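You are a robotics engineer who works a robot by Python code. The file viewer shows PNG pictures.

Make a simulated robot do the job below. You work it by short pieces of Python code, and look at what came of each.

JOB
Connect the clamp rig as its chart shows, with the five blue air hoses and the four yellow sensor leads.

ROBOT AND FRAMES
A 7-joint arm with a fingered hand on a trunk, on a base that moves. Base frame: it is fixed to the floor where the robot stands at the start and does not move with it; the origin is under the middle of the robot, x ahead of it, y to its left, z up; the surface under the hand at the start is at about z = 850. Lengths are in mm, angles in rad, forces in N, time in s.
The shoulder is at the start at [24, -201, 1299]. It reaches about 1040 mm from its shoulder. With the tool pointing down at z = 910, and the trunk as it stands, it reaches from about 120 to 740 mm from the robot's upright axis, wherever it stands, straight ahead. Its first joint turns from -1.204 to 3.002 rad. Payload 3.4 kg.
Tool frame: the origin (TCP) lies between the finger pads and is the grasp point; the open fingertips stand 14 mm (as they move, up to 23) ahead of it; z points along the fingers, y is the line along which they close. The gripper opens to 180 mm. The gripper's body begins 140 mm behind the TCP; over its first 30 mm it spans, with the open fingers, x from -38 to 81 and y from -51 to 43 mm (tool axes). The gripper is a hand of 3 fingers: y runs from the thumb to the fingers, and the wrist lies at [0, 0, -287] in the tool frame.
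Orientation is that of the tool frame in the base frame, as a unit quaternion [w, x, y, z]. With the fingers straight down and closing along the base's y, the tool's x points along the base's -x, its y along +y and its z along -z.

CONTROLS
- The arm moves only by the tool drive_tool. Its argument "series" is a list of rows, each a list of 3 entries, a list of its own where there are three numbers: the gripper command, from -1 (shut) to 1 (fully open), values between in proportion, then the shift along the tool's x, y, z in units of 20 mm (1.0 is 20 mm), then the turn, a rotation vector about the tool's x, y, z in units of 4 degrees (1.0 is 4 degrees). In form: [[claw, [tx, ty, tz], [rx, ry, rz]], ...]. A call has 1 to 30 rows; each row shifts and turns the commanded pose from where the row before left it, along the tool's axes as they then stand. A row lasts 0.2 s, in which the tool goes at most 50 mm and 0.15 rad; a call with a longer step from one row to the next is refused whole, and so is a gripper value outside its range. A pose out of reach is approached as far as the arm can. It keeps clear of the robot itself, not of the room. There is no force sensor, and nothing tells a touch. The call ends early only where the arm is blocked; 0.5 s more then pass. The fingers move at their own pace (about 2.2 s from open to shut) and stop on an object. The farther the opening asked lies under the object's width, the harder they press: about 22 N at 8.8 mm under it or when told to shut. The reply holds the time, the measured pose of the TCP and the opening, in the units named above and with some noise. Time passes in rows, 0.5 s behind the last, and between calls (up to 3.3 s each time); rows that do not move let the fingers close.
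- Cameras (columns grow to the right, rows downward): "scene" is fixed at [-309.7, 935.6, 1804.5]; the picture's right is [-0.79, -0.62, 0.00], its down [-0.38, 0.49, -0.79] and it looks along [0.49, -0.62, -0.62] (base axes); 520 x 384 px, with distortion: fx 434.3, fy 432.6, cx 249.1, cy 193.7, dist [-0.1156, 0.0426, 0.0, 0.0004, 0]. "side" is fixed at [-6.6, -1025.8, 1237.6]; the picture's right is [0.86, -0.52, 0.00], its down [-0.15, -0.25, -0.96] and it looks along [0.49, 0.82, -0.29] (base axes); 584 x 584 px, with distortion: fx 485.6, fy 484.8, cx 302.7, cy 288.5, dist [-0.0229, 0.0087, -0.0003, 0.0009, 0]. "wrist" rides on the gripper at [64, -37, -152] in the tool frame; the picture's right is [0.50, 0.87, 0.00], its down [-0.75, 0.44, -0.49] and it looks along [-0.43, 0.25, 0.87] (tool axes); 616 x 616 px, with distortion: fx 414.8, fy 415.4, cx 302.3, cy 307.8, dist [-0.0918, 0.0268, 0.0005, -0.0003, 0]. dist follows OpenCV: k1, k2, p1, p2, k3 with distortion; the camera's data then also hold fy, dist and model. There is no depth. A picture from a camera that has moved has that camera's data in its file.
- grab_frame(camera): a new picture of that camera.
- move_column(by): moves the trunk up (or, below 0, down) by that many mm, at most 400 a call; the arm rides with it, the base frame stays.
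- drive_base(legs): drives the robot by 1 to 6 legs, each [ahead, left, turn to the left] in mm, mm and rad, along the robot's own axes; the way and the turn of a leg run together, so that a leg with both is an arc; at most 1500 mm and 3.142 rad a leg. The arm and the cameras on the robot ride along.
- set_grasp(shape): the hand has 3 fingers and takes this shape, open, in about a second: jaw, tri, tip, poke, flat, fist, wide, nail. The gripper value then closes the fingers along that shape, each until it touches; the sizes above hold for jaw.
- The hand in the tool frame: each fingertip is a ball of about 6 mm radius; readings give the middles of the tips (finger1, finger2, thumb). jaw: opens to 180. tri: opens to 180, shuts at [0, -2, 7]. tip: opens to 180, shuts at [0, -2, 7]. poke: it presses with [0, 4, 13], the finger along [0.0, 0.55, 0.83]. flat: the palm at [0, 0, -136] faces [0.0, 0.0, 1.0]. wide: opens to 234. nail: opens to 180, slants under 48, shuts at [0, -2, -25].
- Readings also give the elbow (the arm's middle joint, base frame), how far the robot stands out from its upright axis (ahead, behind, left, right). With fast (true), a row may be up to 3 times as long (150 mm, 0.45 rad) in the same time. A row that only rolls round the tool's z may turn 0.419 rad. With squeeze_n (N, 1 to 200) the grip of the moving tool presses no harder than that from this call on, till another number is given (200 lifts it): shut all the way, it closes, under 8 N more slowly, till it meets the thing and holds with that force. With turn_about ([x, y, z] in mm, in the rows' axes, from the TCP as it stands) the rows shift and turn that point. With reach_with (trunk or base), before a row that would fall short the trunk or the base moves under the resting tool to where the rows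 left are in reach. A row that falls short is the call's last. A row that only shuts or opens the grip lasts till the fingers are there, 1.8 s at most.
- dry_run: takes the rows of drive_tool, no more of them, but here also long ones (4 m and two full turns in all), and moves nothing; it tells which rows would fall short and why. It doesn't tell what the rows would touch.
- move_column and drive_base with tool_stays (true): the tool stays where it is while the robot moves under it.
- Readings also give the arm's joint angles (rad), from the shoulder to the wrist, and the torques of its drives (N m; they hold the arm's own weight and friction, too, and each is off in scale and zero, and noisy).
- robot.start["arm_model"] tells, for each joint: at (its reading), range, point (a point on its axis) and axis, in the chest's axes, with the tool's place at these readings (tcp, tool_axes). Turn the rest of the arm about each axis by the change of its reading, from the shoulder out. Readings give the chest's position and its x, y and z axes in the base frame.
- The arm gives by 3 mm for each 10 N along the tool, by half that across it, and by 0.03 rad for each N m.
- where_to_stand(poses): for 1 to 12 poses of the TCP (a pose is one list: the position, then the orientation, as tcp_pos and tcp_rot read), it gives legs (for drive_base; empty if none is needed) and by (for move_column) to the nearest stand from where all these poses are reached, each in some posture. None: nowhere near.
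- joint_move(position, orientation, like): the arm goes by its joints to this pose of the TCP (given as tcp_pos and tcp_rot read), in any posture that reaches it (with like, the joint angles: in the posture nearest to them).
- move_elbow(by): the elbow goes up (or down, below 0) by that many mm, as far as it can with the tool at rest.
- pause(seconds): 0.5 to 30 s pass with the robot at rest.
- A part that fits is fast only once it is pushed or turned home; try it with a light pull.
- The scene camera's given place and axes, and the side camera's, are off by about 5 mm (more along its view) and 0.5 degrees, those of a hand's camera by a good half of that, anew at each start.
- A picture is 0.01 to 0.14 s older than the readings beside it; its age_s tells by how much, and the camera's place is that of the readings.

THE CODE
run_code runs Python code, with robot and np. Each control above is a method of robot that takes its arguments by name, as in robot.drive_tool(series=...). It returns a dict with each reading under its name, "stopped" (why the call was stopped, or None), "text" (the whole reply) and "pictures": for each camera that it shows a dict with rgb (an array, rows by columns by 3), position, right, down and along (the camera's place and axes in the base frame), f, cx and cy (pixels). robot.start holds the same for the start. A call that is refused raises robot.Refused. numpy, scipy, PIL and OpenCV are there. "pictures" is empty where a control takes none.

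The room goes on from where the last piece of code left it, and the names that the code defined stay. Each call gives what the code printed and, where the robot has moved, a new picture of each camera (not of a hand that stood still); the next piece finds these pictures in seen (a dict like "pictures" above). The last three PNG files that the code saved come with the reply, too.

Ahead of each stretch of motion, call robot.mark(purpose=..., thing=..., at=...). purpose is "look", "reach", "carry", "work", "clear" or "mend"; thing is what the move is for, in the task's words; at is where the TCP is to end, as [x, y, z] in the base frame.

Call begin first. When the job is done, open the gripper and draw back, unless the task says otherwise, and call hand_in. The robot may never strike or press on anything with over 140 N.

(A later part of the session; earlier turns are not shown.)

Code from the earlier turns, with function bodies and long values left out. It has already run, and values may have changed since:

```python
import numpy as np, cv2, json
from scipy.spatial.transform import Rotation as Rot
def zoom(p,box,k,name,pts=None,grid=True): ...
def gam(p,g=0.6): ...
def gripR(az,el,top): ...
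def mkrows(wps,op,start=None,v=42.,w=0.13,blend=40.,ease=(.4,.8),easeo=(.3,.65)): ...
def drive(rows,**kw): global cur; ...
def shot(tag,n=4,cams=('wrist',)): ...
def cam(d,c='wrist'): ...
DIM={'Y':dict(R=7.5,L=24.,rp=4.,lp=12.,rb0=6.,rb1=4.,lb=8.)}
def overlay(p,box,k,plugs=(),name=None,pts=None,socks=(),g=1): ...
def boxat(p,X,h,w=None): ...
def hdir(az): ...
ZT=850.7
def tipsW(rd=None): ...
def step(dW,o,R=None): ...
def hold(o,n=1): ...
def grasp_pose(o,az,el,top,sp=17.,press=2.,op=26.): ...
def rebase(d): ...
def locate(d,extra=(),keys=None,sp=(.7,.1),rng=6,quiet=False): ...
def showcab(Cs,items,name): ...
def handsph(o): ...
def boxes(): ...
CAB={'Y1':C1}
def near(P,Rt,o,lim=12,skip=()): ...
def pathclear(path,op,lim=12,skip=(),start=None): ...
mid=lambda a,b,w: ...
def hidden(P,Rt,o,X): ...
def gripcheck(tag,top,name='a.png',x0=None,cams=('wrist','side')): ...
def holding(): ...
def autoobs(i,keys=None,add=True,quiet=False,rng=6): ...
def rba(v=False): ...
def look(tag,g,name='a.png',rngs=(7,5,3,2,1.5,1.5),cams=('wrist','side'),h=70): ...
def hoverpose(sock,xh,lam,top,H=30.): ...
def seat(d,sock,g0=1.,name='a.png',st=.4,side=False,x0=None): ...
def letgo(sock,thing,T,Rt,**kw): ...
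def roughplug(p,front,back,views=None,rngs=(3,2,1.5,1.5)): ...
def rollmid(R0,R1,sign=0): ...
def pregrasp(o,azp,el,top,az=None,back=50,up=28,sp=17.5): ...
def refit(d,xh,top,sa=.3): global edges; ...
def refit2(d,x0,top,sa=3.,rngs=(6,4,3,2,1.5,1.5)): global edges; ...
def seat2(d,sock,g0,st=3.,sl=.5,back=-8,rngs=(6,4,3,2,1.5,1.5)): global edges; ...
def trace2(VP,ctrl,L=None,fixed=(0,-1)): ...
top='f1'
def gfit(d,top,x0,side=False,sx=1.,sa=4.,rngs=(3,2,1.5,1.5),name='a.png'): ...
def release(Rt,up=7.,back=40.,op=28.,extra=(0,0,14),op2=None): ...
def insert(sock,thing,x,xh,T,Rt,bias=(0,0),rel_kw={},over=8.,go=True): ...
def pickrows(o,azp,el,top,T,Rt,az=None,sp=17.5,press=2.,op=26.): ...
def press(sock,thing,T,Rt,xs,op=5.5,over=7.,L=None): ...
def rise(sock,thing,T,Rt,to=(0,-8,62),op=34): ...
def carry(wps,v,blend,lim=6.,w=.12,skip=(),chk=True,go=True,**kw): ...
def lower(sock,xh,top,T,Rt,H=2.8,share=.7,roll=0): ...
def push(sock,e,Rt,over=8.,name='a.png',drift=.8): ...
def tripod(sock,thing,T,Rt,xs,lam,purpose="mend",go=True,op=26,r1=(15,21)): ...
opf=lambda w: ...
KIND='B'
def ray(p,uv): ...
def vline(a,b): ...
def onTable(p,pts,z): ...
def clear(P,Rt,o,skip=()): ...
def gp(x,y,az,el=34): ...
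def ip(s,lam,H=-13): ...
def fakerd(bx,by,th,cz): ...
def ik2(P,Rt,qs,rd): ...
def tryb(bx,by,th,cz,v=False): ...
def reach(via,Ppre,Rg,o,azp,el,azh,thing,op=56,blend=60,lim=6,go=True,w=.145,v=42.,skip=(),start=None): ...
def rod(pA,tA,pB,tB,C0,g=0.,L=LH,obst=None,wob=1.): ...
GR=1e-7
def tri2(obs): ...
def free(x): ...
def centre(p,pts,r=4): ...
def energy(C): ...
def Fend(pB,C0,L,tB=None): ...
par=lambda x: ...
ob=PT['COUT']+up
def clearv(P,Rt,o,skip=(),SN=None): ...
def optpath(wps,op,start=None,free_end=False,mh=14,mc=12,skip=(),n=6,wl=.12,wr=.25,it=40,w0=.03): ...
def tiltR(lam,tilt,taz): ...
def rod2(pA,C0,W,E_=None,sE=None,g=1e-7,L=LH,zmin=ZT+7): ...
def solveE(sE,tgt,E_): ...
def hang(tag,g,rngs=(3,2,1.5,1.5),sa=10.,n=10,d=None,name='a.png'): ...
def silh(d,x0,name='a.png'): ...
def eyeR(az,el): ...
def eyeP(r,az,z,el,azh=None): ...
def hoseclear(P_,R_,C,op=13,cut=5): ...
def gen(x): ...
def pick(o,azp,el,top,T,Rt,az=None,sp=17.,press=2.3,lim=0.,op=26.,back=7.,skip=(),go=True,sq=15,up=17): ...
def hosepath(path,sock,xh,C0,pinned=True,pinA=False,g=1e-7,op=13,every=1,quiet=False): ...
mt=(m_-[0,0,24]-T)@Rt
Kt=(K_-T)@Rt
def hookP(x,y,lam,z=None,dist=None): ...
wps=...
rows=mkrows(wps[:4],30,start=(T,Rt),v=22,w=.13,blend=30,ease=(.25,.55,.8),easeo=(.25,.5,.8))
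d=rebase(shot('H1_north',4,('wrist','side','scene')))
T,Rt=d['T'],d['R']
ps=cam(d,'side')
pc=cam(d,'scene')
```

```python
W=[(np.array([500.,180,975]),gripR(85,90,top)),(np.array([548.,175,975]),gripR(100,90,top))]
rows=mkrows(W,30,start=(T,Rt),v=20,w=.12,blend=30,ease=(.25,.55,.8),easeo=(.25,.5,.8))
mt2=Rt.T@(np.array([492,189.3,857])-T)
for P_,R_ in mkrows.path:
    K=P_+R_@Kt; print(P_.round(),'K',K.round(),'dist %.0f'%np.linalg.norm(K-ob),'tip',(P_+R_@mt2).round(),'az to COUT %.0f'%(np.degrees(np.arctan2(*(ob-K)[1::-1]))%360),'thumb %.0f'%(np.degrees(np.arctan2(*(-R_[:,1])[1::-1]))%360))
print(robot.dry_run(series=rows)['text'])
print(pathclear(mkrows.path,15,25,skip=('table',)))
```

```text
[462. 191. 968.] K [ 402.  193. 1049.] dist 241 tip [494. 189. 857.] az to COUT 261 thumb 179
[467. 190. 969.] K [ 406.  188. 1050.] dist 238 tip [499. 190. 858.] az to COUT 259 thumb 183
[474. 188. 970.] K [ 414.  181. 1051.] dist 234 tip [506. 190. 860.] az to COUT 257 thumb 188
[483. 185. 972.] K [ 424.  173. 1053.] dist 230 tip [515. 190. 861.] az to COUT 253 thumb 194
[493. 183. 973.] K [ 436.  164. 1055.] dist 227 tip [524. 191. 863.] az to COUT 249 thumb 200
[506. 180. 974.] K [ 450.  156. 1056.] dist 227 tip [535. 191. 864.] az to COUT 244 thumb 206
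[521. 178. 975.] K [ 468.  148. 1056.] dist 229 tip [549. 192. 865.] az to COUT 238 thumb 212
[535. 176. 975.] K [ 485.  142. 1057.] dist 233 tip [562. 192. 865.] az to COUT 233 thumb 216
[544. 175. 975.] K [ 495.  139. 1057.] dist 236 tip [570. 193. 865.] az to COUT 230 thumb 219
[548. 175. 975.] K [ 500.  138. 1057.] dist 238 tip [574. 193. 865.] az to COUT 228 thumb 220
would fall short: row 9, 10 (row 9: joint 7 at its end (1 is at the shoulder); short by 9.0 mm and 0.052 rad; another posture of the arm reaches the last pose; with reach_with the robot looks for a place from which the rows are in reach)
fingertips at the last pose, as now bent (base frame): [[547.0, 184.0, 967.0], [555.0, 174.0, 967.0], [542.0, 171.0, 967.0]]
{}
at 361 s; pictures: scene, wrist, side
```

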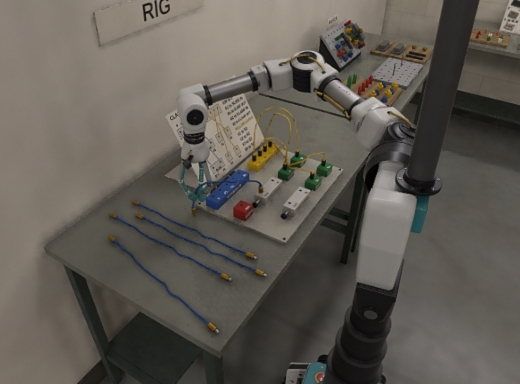

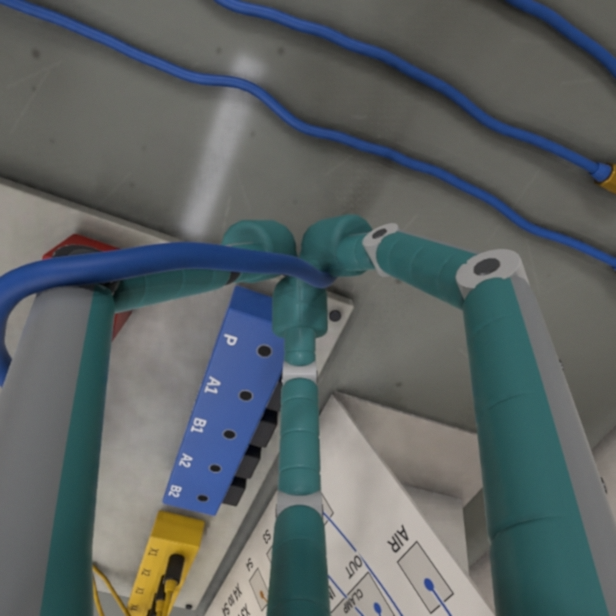

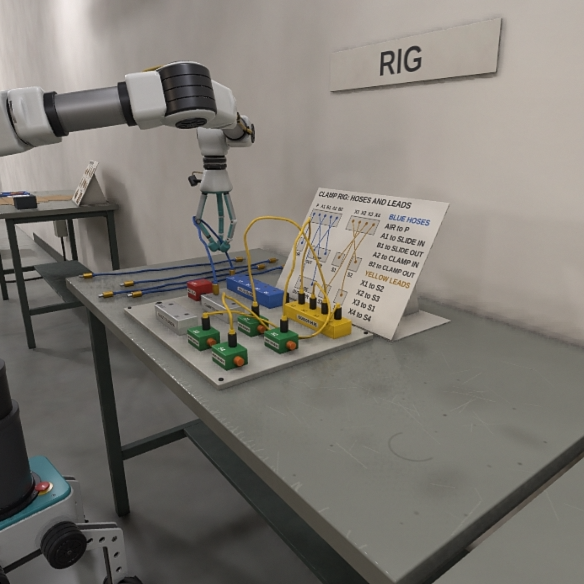

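```python
def pitchR(lam,p,az=30.):
    "vertical hand at lam, fingers then leaned by p degrees toward az"
    return Rot.from_rotvec(np.radians(p)*np.cross([0,0,-1.],hdir(az))).as_matrix()@gripR(lam,90,top)
W=[(np.array([505.,182,975]),pitchR(78,5)),(np.array([575.,176,972]),pitchR(88,17))]
rows=mkrows(W,30,start=(T,Rt),v=20,w=.12,blend=30,ease=(.25,.55,.8),easeo=(.25,.5,.8))
for P_,R_ in mkrows.path:
    K=P_+R_@Kt; print(P_.round(),'K',K.round(),'dist %.0f'%np.linalg.norm(K-ob),'z',R_[:,2].round(2),'az to COUT %.0f'%(np.degrees(np.arctan2(*(ob-K)[1::-1]))%360),'thumb %.0f'%(np.degrees(np.arctan2(*(-R_[:,1])[1::-1]))%360))
print(robot.dry_run(series=rows)['text'])
print(pathclear(mkrows.path,15,25,skip=('table',)))
```

```text
[464. 191. 968.] K [ 402.  193. 1049.] dist 241 z [ 0.01  0.01 -1.  ] az to COUT 260 thumb 179
[471. 190. 969.] K [ 408.  188. 1049.] dist 237 z [ 0.02  0.02 -1.  ] az to COUT 258 thumb 183
[481. 187. 971.] K [ 418.  180. 1050.] dist 233 z [ 0.04  0.02 -1.  ] az to COUT 255 thumb 187
[496. 184. 973.] K [ 431.  170. 1050.] dist 228 z [ 0.06  0.04 -1.  ] az to COUT 251 thumb 193
[513. 182. 974.] K [ 447.  161. 1048.] dist 225 z [ 0.1   0.05 -0.99] az to COUT 245 thumb 198
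[530. 180. 974.] K [ 462.  153. 1045.] dist 224 z [ 0.14  0.08 -0.99] az to COUT 240 thumb 201
[548. 178. 973.] K [ 478.  148. 1040.] dist 224 z [ 0.19  0.1  -0.98] az to COUT 235 thumb 204
[562. 177. 973.] K [ 490.  143. 1036.] dist 226 z [ 0.22  0.12 -0.97] az to COUT 232 thumb 206
[571. 176. 972.] K [ 498.  140. 1034.] dist 227 z [ 0.24  0.14 -0.96] az to COUT 229 thumb 207
[575. 176. 972.] K [ 502.  139. 1032.] dist 228 z [ 0.25  0.15 -0.96] az to COUT 228 thumb 208
every row is in reach
fingertips at the last pose, as now bent (base frame): [[577.0, 186.0, 966.0], [583.0, 174.0, 966.0], [570.0, 175.0, 962.0]]
{}
at 361 s; pictures: scene, wrist, side
```

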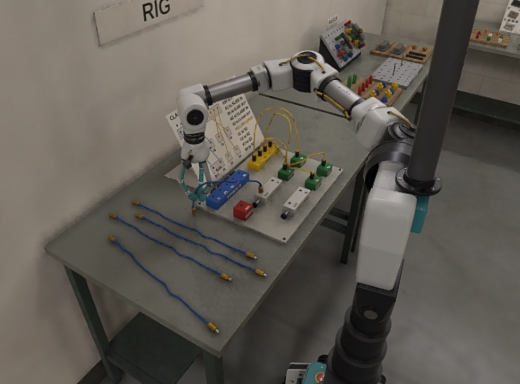

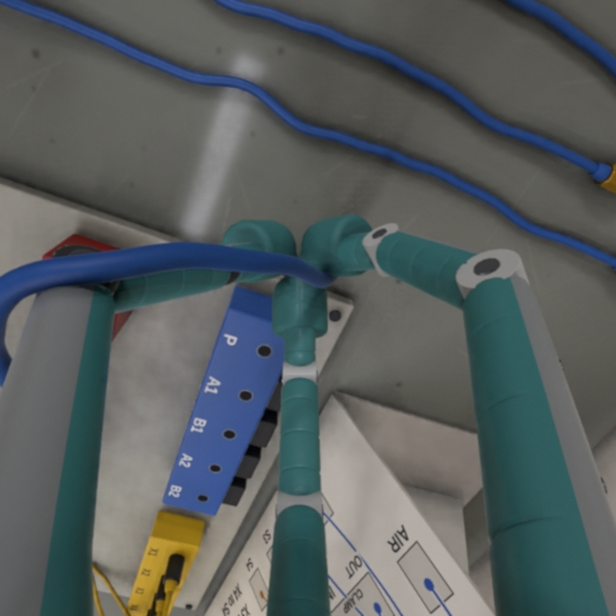

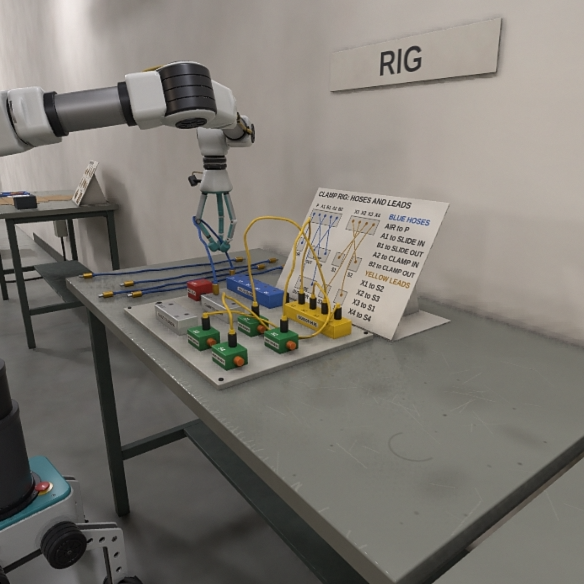

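```python
robot.mark(purpose="mend",thing="lay the blue hose's loose plug back on the table",at=W[-1][0].tolist())
r=drive(rows+hold(30,1))
d=rebase(shot('H1_east',4,('wrist','side','scene'))); T,Rt=d['T'],d['R']
zoom(gam(d['side'],.7),(170,170,310,320),7,'z_side.png'); zoom(gam(d['scene'],.7),(140,120,270,240),8,'z_scene.png')
```

```text
t 363.6 stopped None tcp [574.7, 177.2, 970.7] [0.072, 0.513, 0.847, 0.124] open 31.3 tips [[18.8, 9.9, 7.6], [-19.8, 10.6, 7.8], [0.7, -20.1, 7.2]]
   q [1.784, 0.754, -1.887, 1.323, -1.489, 1.148, -2.796] tq [23.45, -1.48, 10.08, -0.53, 0.61, -0.45, 0.16] elbow [277.9, -133.1, 1301.5] chest [-138.9, 205.2, 1256.6]
at 364 s; pictures: scene, wrist, side, z_side.png, z_scene.png
```

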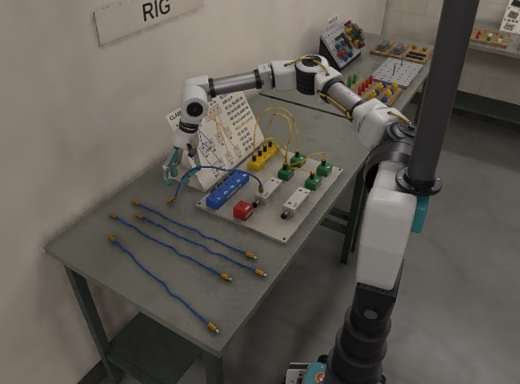

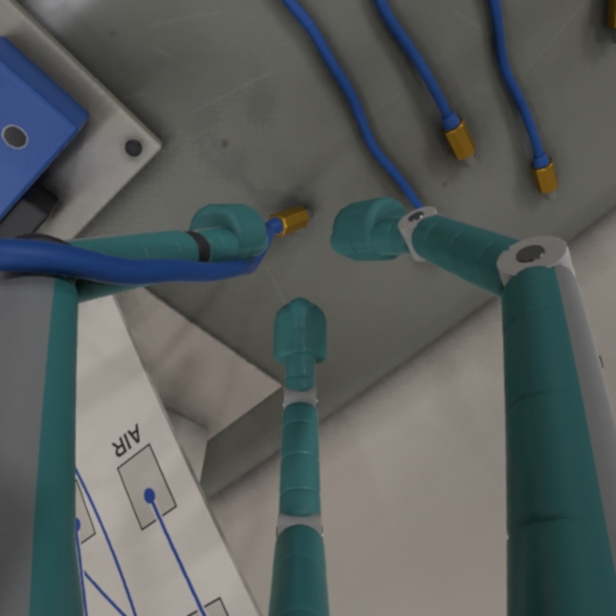

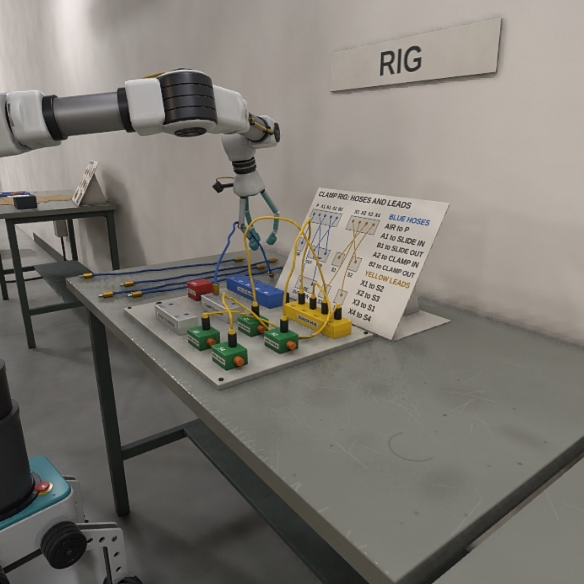

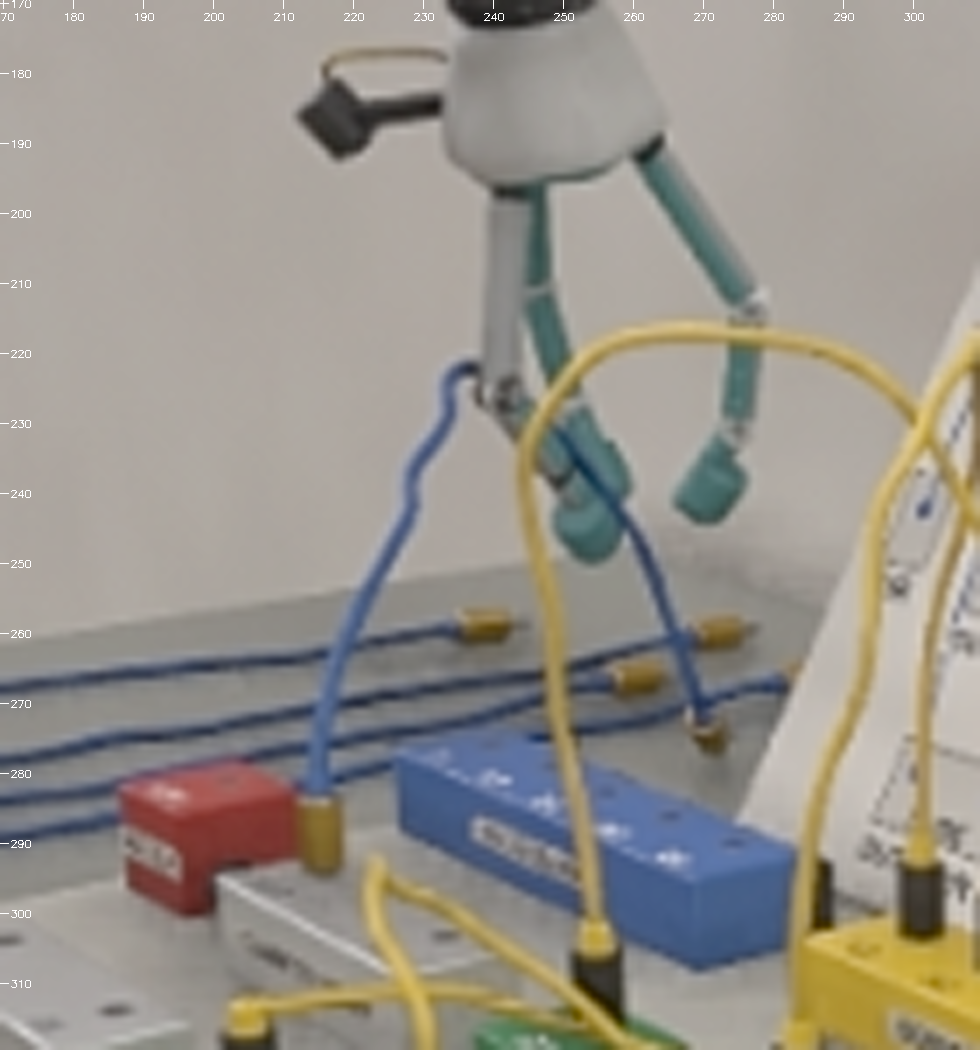

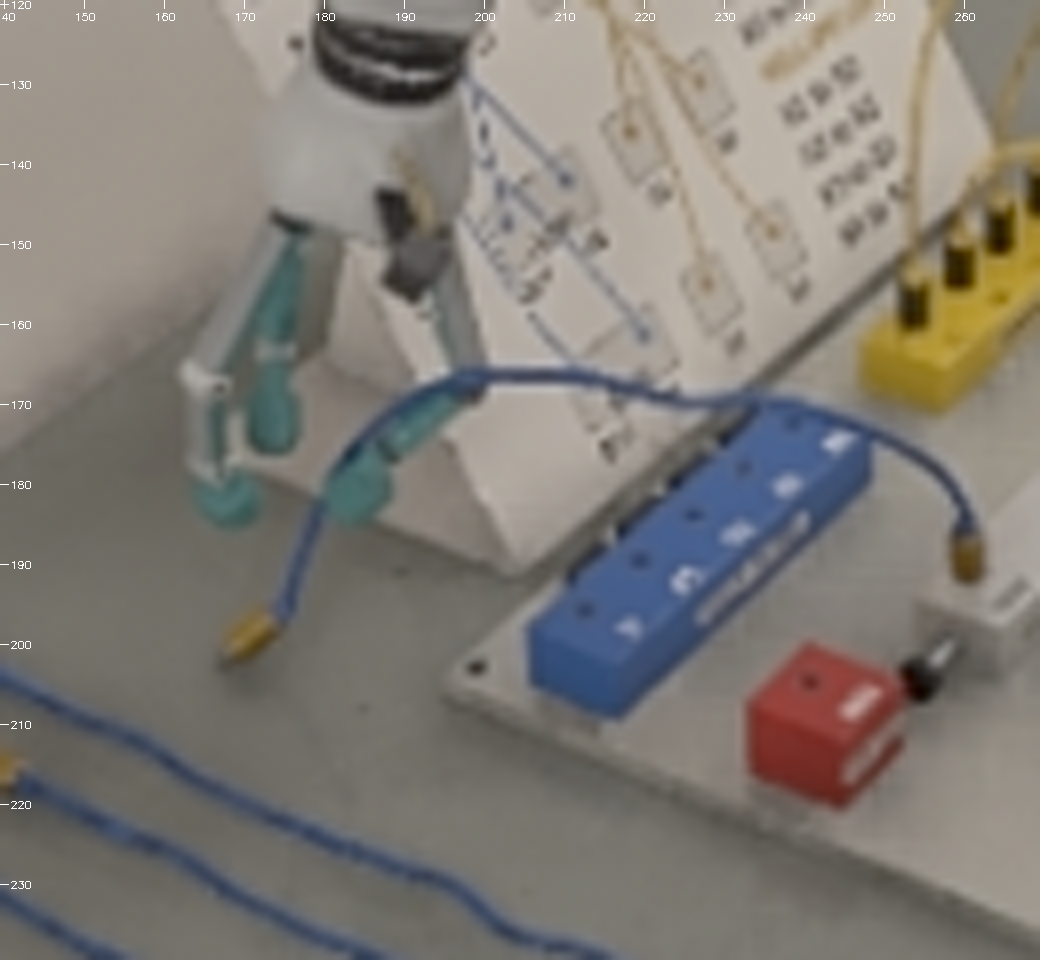

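```python
ps,pc,pw=cam(d,'side'),cam(d,'scene'),d['wrist']
S_=lambda L_:[(170+x/7-.5,170+y/7-.5) for x,y in L_]; C_=lambda L_:[(140+x/8-.5,120+y/8-.5) for x,y in L_]
vs=S_([(318,760),(335,660),(375,580),(408,520),(415,470),(443,425),(452,380),(470,368),(560,430),(600,485),(640,545),(672,630),(695,695)])
vc=C_([(965,510),(930,465),(850,425),(760,402),(680,398),(580,378),(480,378),(410,402),(350,455),(310,530),(290,595)])
vw=[(5,254),(50,260),(100,267),(150,272),(200,271),(245,265),(263,247)]
boot=tri2([(ps,S_([(700,712)])[0]),(pc,C_([(285,612)])[0]),(pw,(273,226))]); tip=tri2([(pc,C_([(219,666)])[0]),(pw,(317,212))]); print('boot',boot,'tip',tip)
c0=[ob,(390,15,990),(430,65,1025),(470,115,1040),(510,155,1030),(555,175,990),(580,175,930),boot]
C1=trace2([(ps,vs),(pc,vc),(pw,vw)],c0); print(C1[::8].round())
print(hoseclear(T,Rt,C1,31)); print(((C1[::6]-T)@Rt).round())
showcab([C1],[(pw,(0,150,360,360),2),(ps,(200,200,290,300),5),(pc,(155,150,270,215),5)],'a.png')
```

```text
boot [595.51 171.51 876.11] tip [614.57 198.96 858.81]
length 437.0 cost 45
[[ 368.  -12.  928.]
 [ 376.   -2.  954.]
 [ 391.   14.  973.]
 [ 410.   33.  986.]
 [ 428.   54.  997.]
 [ 445.   75. 1007.]
 [ 459.   98. 1017.]
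 [ 474.  123. 1026.]
 [ 492.  146. 1030.]
 [ 512.  162. 1023.]
 [ 533.  167. 1004.]
 [ 553.  167.  980.]
 [ 569.  164.  955.]
 [ 581.  162.  928.]
 [ 590.  164.  901.]]
(-1, 'thd')
[[ -72. -272.  -36.]
 [ -68. -258.  -53.]
 [ -64. -241.  -65.]
 [ -58. -221.  -72.]
 [ -52. -200.  -75.]
 [ -45. -179.  -77.]
 [ -36. -159.  -79.]
 [ -27. -139.  -82.]
 [ -16. -120.  -84.]
 [  -5. -100.  -86.]
 [   6.  -80.  -85.]
 [  13.  -62.  -79.]
 [  15.  -46.  -67.]
 [  12.  -34.  -50.]
 [   6.  -25.  -30.]
 [  -2.  -19.   -9.]
 [  -9.  -16.   12.]
 [ -15.  -14.   33.]
 [ -19.  -13.   55.]
 [ -19.  -13.   77.]]
at 364 s; pictures: a.png
```

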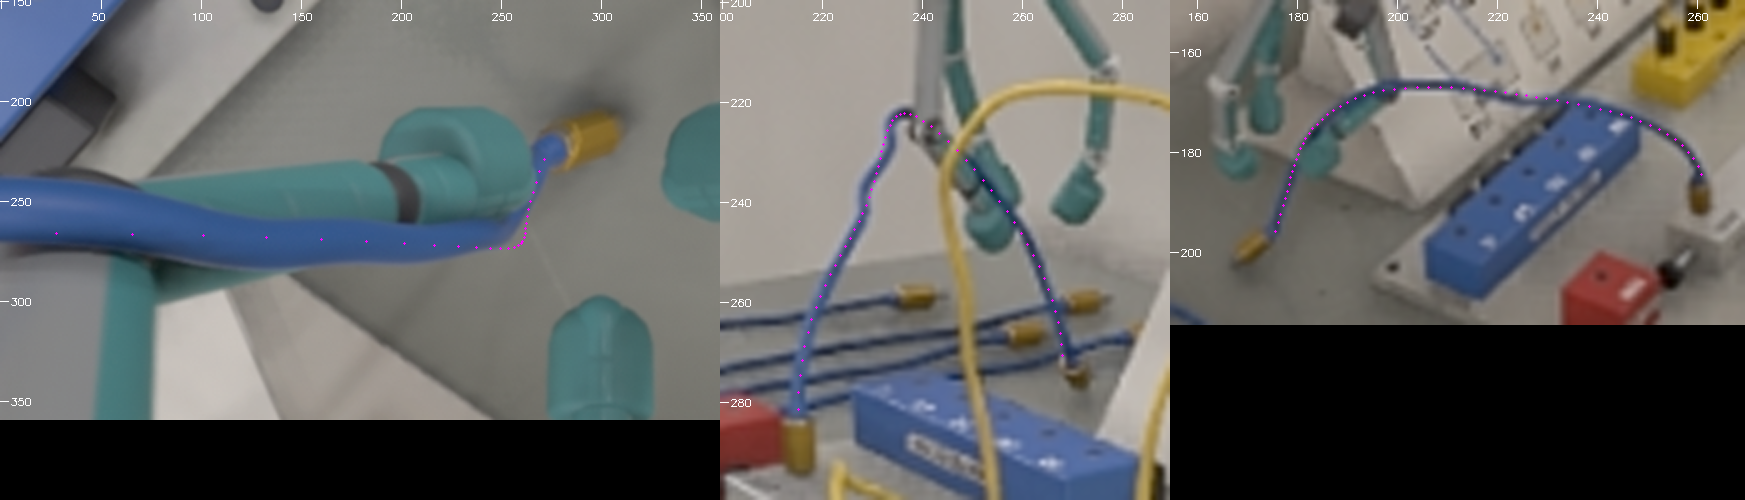

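```python
bt=np.array([591.,165,858]); Crel=rod(ob,np.array([0,0,1.]),bt,None,C1,g=GR,L=432); print(Crel[::10].round())
W=[(T+np.array([20,-30,0.]),pitchR(88,15)),(np.array([622.,128,1000]),pitchR(86,10)),(np.array([628.,165,1005]),pitchR(60,8)),(np.array([604.,180,955]),pitchR(25,4))]
opf=lambda w:np.interp(w,[0,.02,.35,.7,1],[60,70,70,45,40])
rows=mkrows(W,opf,start=(T,Rt),v=[12,20,25,25],w=.13,blend=25,ease=(.15,.5,.8),easeo=(.3,.65))
for j,(P_,R_) in enumerate(mkrows.path):
    o_=opf((j+1)/len(rows)); print(P_.round(),round(o_),hoseclear(P_,R_,C1,o_),hoseclear(P_,R_,Crel,o_),near(P_,R_,o_,25,skip=('table',)))
print(robot.dry_run(series=rows)['text'])
```

```text
[[ 368.  -12.  928.]
 [ 372.   -9.  963.]
 [ 386.    2.  995.]
 [ 407.   19. 1019.]
 [ 434.   40. 1031.]
 [ 462.   63. 1032.]
 [ 490.   85. 1022.]
 [ 514.  104. 1004.]
 [ 535.  121.  980.]
 [ 553.  135.  951.]
 [ 568.  146.  920.]
 [ 580.  157.  888.]]
[576. 176. 971.] 70 (1, 'thp') (17, 'thd') {}
[579. 171. 971.] 70 (7, 'thp') (12, 'thd') {}
[584. 164. 971.] 70 (16, 'thp') (3, 'thd') {}
[590. 155. 972.] 70 (20, 'thd') (-7, 'thd') {}
[599. 145. 977.] 70 (28, 'thd') (-2, 'thm') {'chart': (24.3, 'f2m')}
[611. 136. 988.] 68 (40, 'thd') (17, 'thm') {'chart': (13.0, 'f2m')}
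[621. 137. 999.] 64 (44, 'thd') (31, 'thm') {'chart': (9.0, 'f2m')}
[ 625.  145. 1002.] 59 (38, 'thd') (37, 'thm') {'chart': (13.7, 'f2m')}
[ 626.  154. 1002.] 55 (30, 'thm') (45, 'thm') {'chart': (20.5, 'f2m')}
[625. 162. 999.] 50 (23, 'thm') (51, 'thd') {}
[622. 167. 993.] 46 (20, 'thm') (54, 'thd') {}
[618. 171. 985.] 44 (18, 'thm') (53, 'thd') {}
[613. 174. 975.] 43 (19, 'thd') (51, 'thd') {}
[609. 177. 965.] 42 (22, 'thd') (45, 'f2d') {}
[605. 179. 958.] 41 (23, 'f2d') (38, 'f2d') {}
[604. 180. 955.] 40 (19, 'f2d') (35, 'f2d') {}
every row is in reach
fingertips at the last pose, as now bent (base frame): [[625.0, 189.0, 950.0], [603.0, 158.0, 948.0], [587.0, 193.0, 948.0]]
at 364 s; pictures: scene, wrist, side
```

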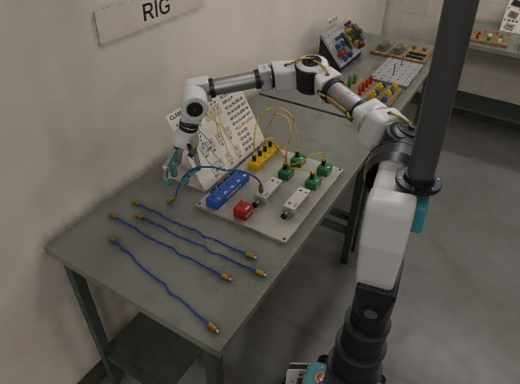

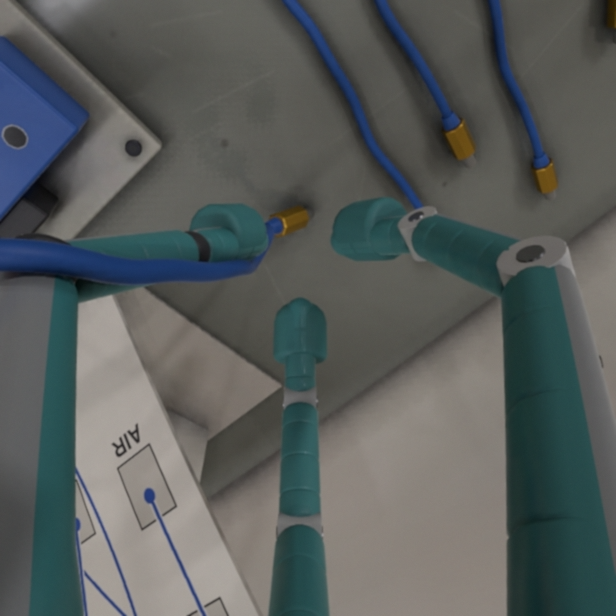

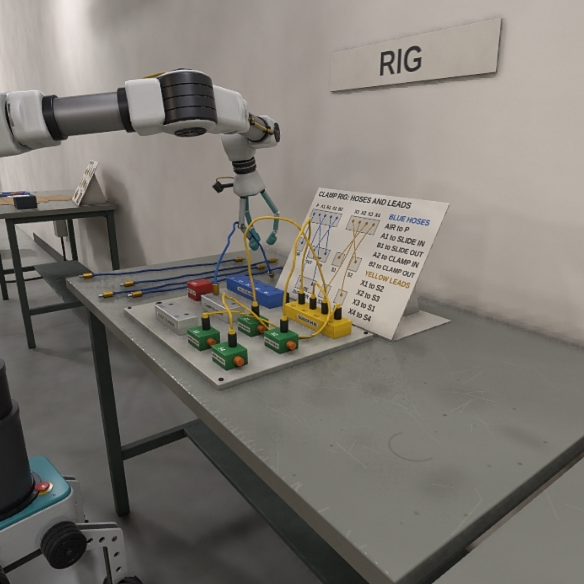

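```python
W=[(T+np.array([20,-27,0.]),pitchR(88,15)),(np.array([624.,138,1000]),pitchR(86,10)),(np.array([630.,168,1005]),pitchR(60,8)),(np.array([608.,182,962]),pitchR(27,4))]
rows=mkrows(W,62,start=(T,Rt),v=[12,20,25,25],w=.13,blend=25,ease=(.1,.45,.8),easeo=(.3,.65))
print(pathclear(mkrows.path,62,25,skip=('table',))); dr=robot.dry_run(series=rows)['text']; print(dr)
if 'every row' in dr:
    robot.mark(purpose="mend",thing="slip the thumb out from under the blue hose and come over its plug",at=W[-1][0].tolist())
    r=drive(rows+hold(62,1))
    d=rebase(shot('H1_over',4,('wrist','side','scene'))); T,Rt=d['T'],d['R']
    zoom(gam(d['side'],.7),(180,170,320,320),7,'z_side.png'); zoom(gam(d['scene'],.7),(140,120,270,240),8,'z_scene.png')
```

```text
{'chart': (16.4, 'f2m', 6)}
every row is in reach
fingertips at the last pose, as now bent (base frame): [[628.0, 192.0, 957.0], [608.0, 160.0, 955.0], [590.0, 194.0, 955.0]]
t 368.0 stopped None tcp [609.4, 183.3, 963.9] [-0.003, 0.876, 0.481, 0.036] open 61.3 tips [[31.9, 18.1, 7.2], [-32.4, 19.8, 6.9], [-0.4, -37.0, 7.1]]
   q [1.759, 0.51, -1.951, 0.86, -1.272, 1.36, -2.004] tq [26.78, -0.91, 7.81, -1.51, 0.74, -0.15, 0.06] elbow [305.7, -43.9, 1293.7] chest [-138.6, 204.9, 1250.9]
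at 368 s; pictures: scene, wrist, side, z_side.png, z_scene.png
```

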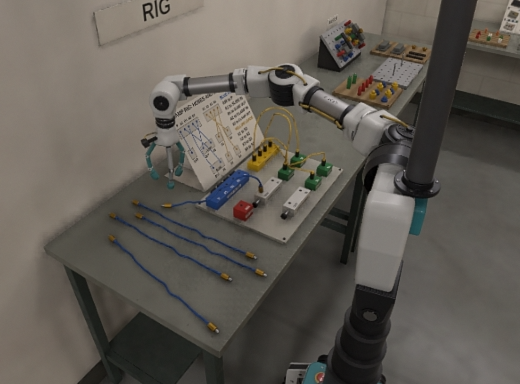

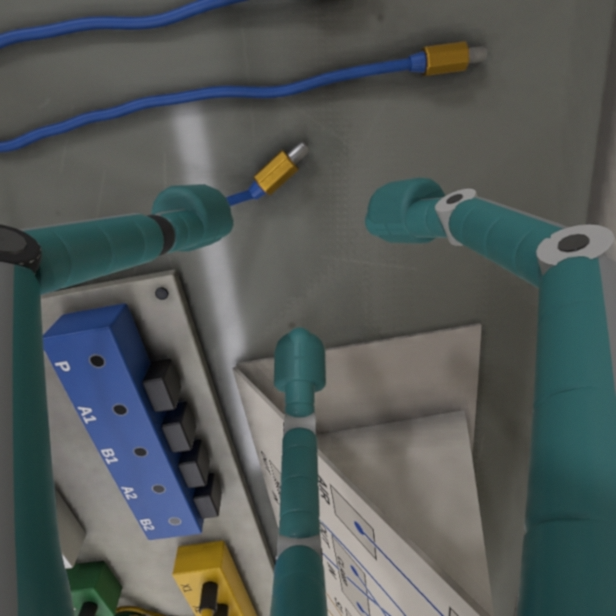

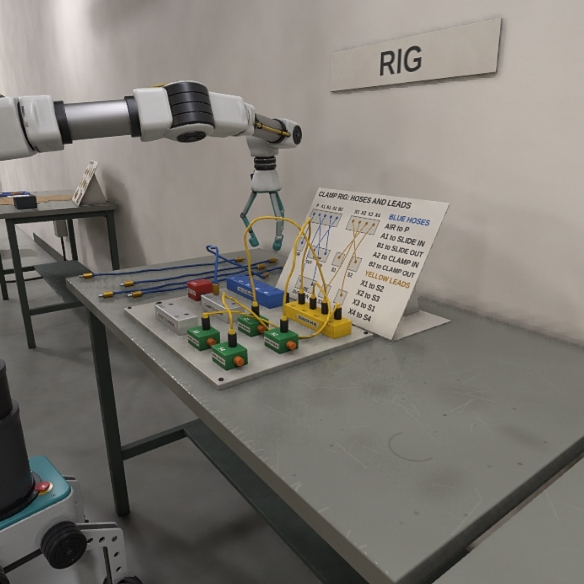

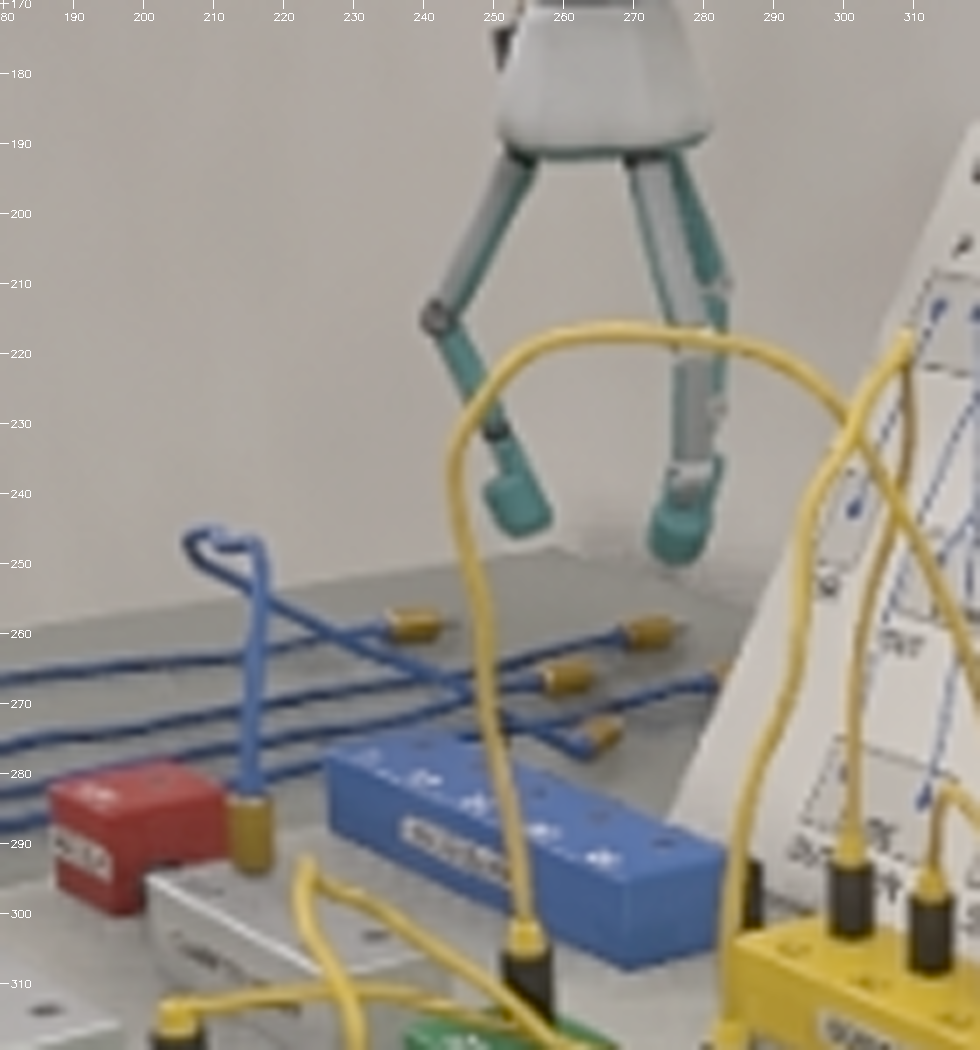

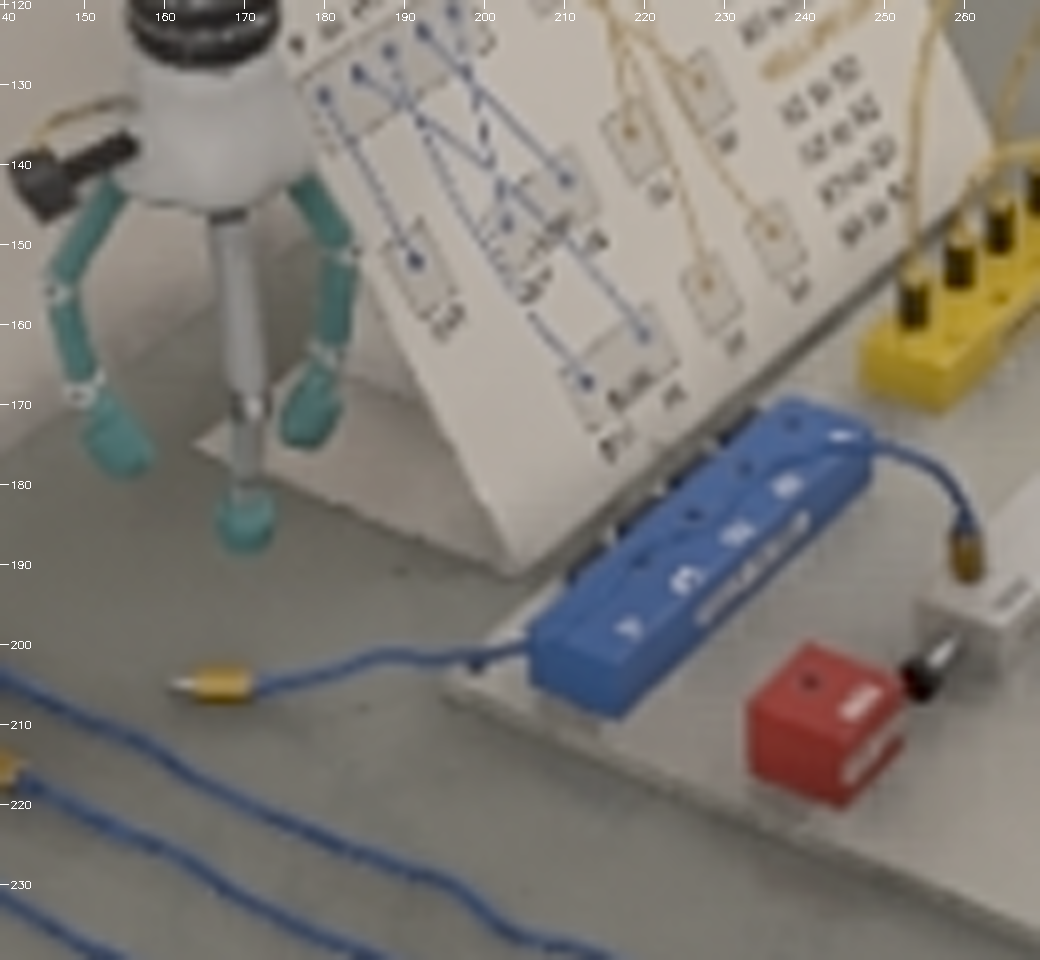

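```python
T,Rt,pw=locate(d,quiet=True); ps,pc=cam(d,'side'),cam(d,'scene')
x=roughplug(pw,(291,159),(261,186)); o=np.r_[x[:2],ZT+7.5]; azp=x[2]; boot=o-31.6*hdir(azp); print('boot',boot,'r',np.linalg.norm((boot-ob)[:2]))
S_=lambda L_:[(180+x/7-.5,170+y/7-.5) for x,y in L_]
vs=S_([(250,780),(254,680),(262,590),(255,548),(215,538),(192,545),(215,572),(270,603),(350,645),(430,680),(510,715),(560,740)])
vc=C_([(965,510),(935,470),(880,447),(820,447),(750,480),(690,525),(630,565),(560,625),(500,653),(440,659),(385,657),(320,677),(275,685)])
vw=[(246,195),(235,199)]
c0=[ob,(380,10,985),(395,70,985),(410,130,975),(460,165,935),(520,178,895),boot]
C1=trace2([(ps,vs),(pc,vc),(pw,vw)],c0); print(C1[::8].round())
showcab([C1],[(pw,(100,100,360,300),2),(ps,(195,230,290,300),6),(pc,(155,160,270,215),6)],'a.png')
for az in (10,20,25,30,40):
  for el in (35,):
    Pg,Rg=grasp_pose(o-17*hdir(azp)+17*hdir(az),az,el,top,sp=17,press=3); print(az,el,Pg.round(),hoseclear(Pg,Rg,C1,26),near(Pg,Rg,26,20,skip=('table',)))
overlay(pw,boxat(pw,o-12*hdir(azp),50),8,[(o,hdir(azp),DIM[KIND])],'b.png',g=.7);
```

```text
fit [610.24 212.78  37.16] n [110] med 0.19 sd [0.16 0.16 0.59]
boot [585.06 193.69 858.2 ] r 299.45257807028713
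length 418.0 cost 32
[[368. -12. 928.]
 [375.  -1. 954.]
 [385.  16. 971.]
 [395.  39. 982.]
 [403.  65. 987.]
 [408.  94. 986.]
 [410. 124. 981.]
 [413. 150. 972.]
 [424. 169. 960.]
 [444. 179. 944.]
 [468. 183. 928.]
 [492. 186. 914.]
 [516. 187. 900.]
 [541. 188. 887.]
 [564. 191. 872.]]
10 35 [595. 202. 865.] (-17, 'wrist') {'man': (2.2, 'f2p'), '~H2': (8.3, 'thm'), 'plate': (8.7, 'f2m')}
20 35 [595. 202. 865.] (-17, 'wrist') {'man': (4.9, 'f2p'), 'plate': (13.1, 'f2p'), '~H2': (14.9, 'thm')}
25 35 [595. 202. 865.] (-18, 'wrist') {'man': (8.8, 'f2p'), 'plate': (16.2, 'f2p'), '~H2': (18.5, 'thm')}
30 35 [595. 202. 865.] (-14, 'wrist') {'man': (12.9, 'f2p')}
40 35 [596. 202. 865.] (-11, 'wrist') {'~H1': (4.6, 'wrist'), 'man': (15.6, 'palm')}
at 368 s; pictures: a.png, b.png
```

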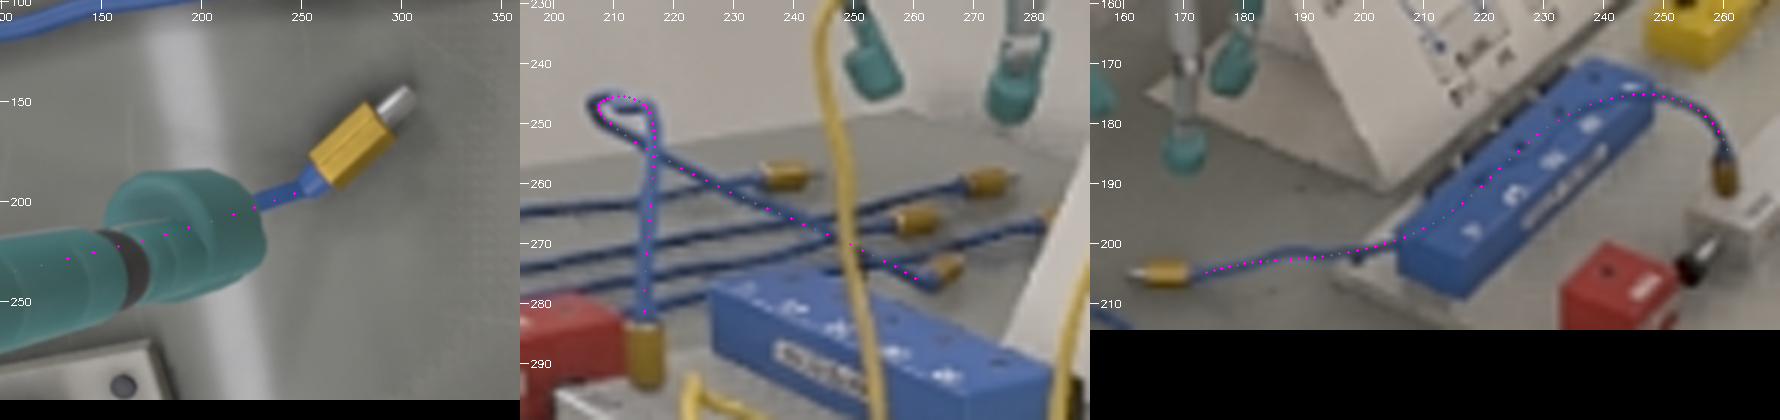

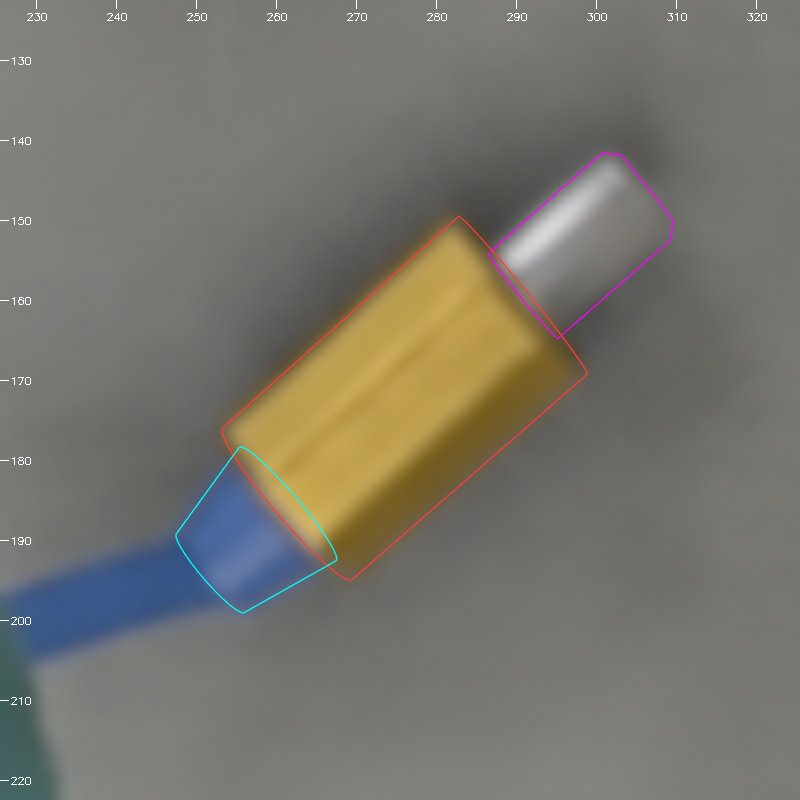

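```python
CAB['H1']=C1; H1bow=C1.copy()
def pinchpose(o,hd,p,dz=7.4):
    R_=Rot.from_rotvec(np.radians(p)*np.cross([0,0,-1.],hdir(hd))).as_matrix()@gripR(hd-30,90,top)
    c=o-11.8*hdir(hd)+3.5*hdir(hd-90); c[2]=ZT+dz
    return c-R_@[0,0,7.],R_
hd1=28.; b1=ob*[1,1,0]+371*hdir(31.5); o1=b1+31.6*hdir(hd1); print(o1)
Pp,Rp=pinchpose(o,azp,6,8.3)
for p1 in (6,9,12):
    P1,R1=pinchpose(o1,hd1,p1,8.8)
    ra=mkrows([(Pp+[0,0,25],Rp),(Pp,Rp)],lambda w:np.interp(w,[0,.4],[50,33]),start=(T,Rt),v=[25,9],blend=12,ease=(.4,.8),easeo=(.35,.7)); pa=mkrows.path
    rb=mkrows([(Pp+[8,-2,3],Rp),(P1+[-8,2,3],R1),(P1,R1)],6,start=(Pp,Rp),v=[8,18,6],blend=8,ease=(.5,),easeo=(.4,.7))
    print(p1,len(ra),len(rb),robot.dry_run(series=ra+rb)['text'])
print([hoseclear(P_,R_,C1,33) for P_,R_ in pa]); print(near(P1,R1,33,30,skip=('table','H1')))
for R_,P_ in((Rp,Pp),(R1,P1)):
    for rho in (22.5,17.9): print([(P_+R_@[rho*np.cos(a),rho*np.sin(a),7])[2].round(1)-ZT for a in np.radians([30,150,-90])])
```

```text
[711.79 196.54   0.  ]
6 8 9 would fall short: row 14, 15, 16 (row 14: joint 4 at its end (1 is at the shoulder); short by 9.0 mm and 0.017 rad; the last pose is in reach with the trunk moved by -50.0 mm; with reach_with the robot looks for a place from which the rows are in reach)
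fingertips at the last pose, as now bent (base frame): [[740.0, 186.0, 862.0], [684.0, 155.0, 855.0], [686.0, 219.0, 858.0]]
9 8 9 would fall short: row 15, 16 (row 15: joint 4 at its end (1 is at the shoulder); short by 6.0 mm and 0.0 rad; another posture of the arm reaches the last pose; with reach_with the robot looks for a place from which the rows are in reach)
fingertips at the last pose, as now bent (base frame): [[740.0, 186.0, 864.0], [685.0, 155.0, 853.0], [686.0, 219.0, 858.0]]
12 8 9 every row is in reach
fingertips at the last pose, as now bent (base frame): [[740.0, 185.0, 865.0], [685.0, 155.0, 852.0], [686.0, 219.0, 858.0]]
[(69, 'thd'), (55, 'thd'), (39, 'thd'), (22, 'f2d'), (17, 'f2d'), (17, 'f2d'), (17, 'f2d'), (17, 'f2d')]
{}
[np.float64(10.299999999999955), np.float64(6.2999999999999545), np.float64(8.299999999999955)]
[np.float64(9.899999999999977), np.float64(6.699999999999932), np.float64(8.299999999999955)]
[np.float64(12.899999999999977), np.float64(4.699999999999932), np.float64(8.799999999999955)]
[np.float64(12.0), np.float64(5.599999999999909), np.float64(8.799999999999955)]
at 368 s; pictures: scene, wrist, side
```

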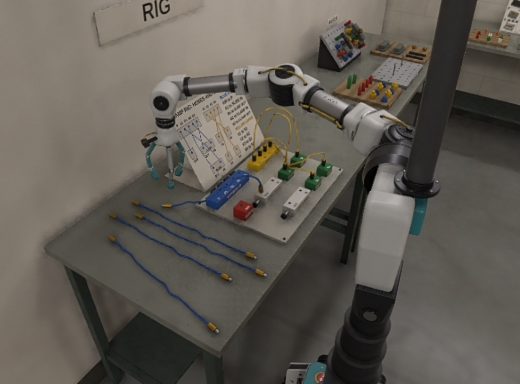

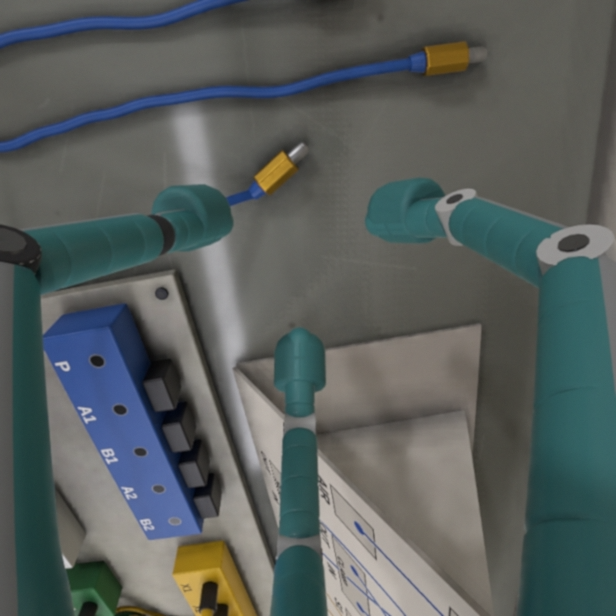

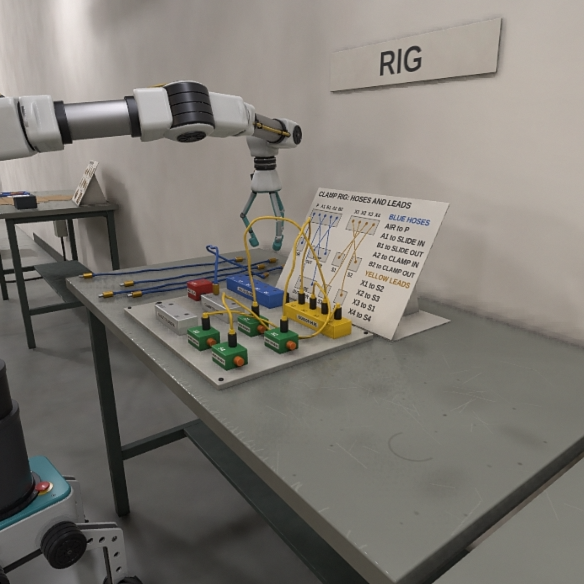

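```python
robot.mark(purpose="mend",thing="pinch the blue hose's loose plug to draw it outward",at=Pp.tolist())
r=drive(ra+[step([0,0,0],25,Rp),step([0,0,0],25,Rp)]+hold(6,2),squeeze_n=8)
d=rebase(shot('H1_pinch2',4,('wrist','side'))); T,Rt=d['T'],d['R']; print(tipsW(), T-Pp)
zoom(gam(d['wrist'],.7),(220,190,380,330),6,'a.png');
```

```text
t 371.5 stopped None tcp [602.2, 201.9, 865.9] [-0.017, 0.947, 0.317, 0.049] open 21.9 tips [[7.9, 5.7, 4.6], [-10.5, 7.6, 6.0], [0.0, -17.1, 5.7]]
   q [1.621, 0.49, -1.965, 0.869, -1.304, 1.185, -1.614] tq [27.16, 0.4, 7.47, -1.01, 0.72, -0.23, 0.12] elbow [310.6, -39.0, 1243.4] chest [-138.7, 205.0, 1250.9]
[[612.21 201.93 861.6 ]
 [598.86 189.46 858.33]
 [592.28 215.45 859.69]] [-0.24 -0.96 -0.59]
at 372 s; pictures: scene, wrist, side, a.png
```

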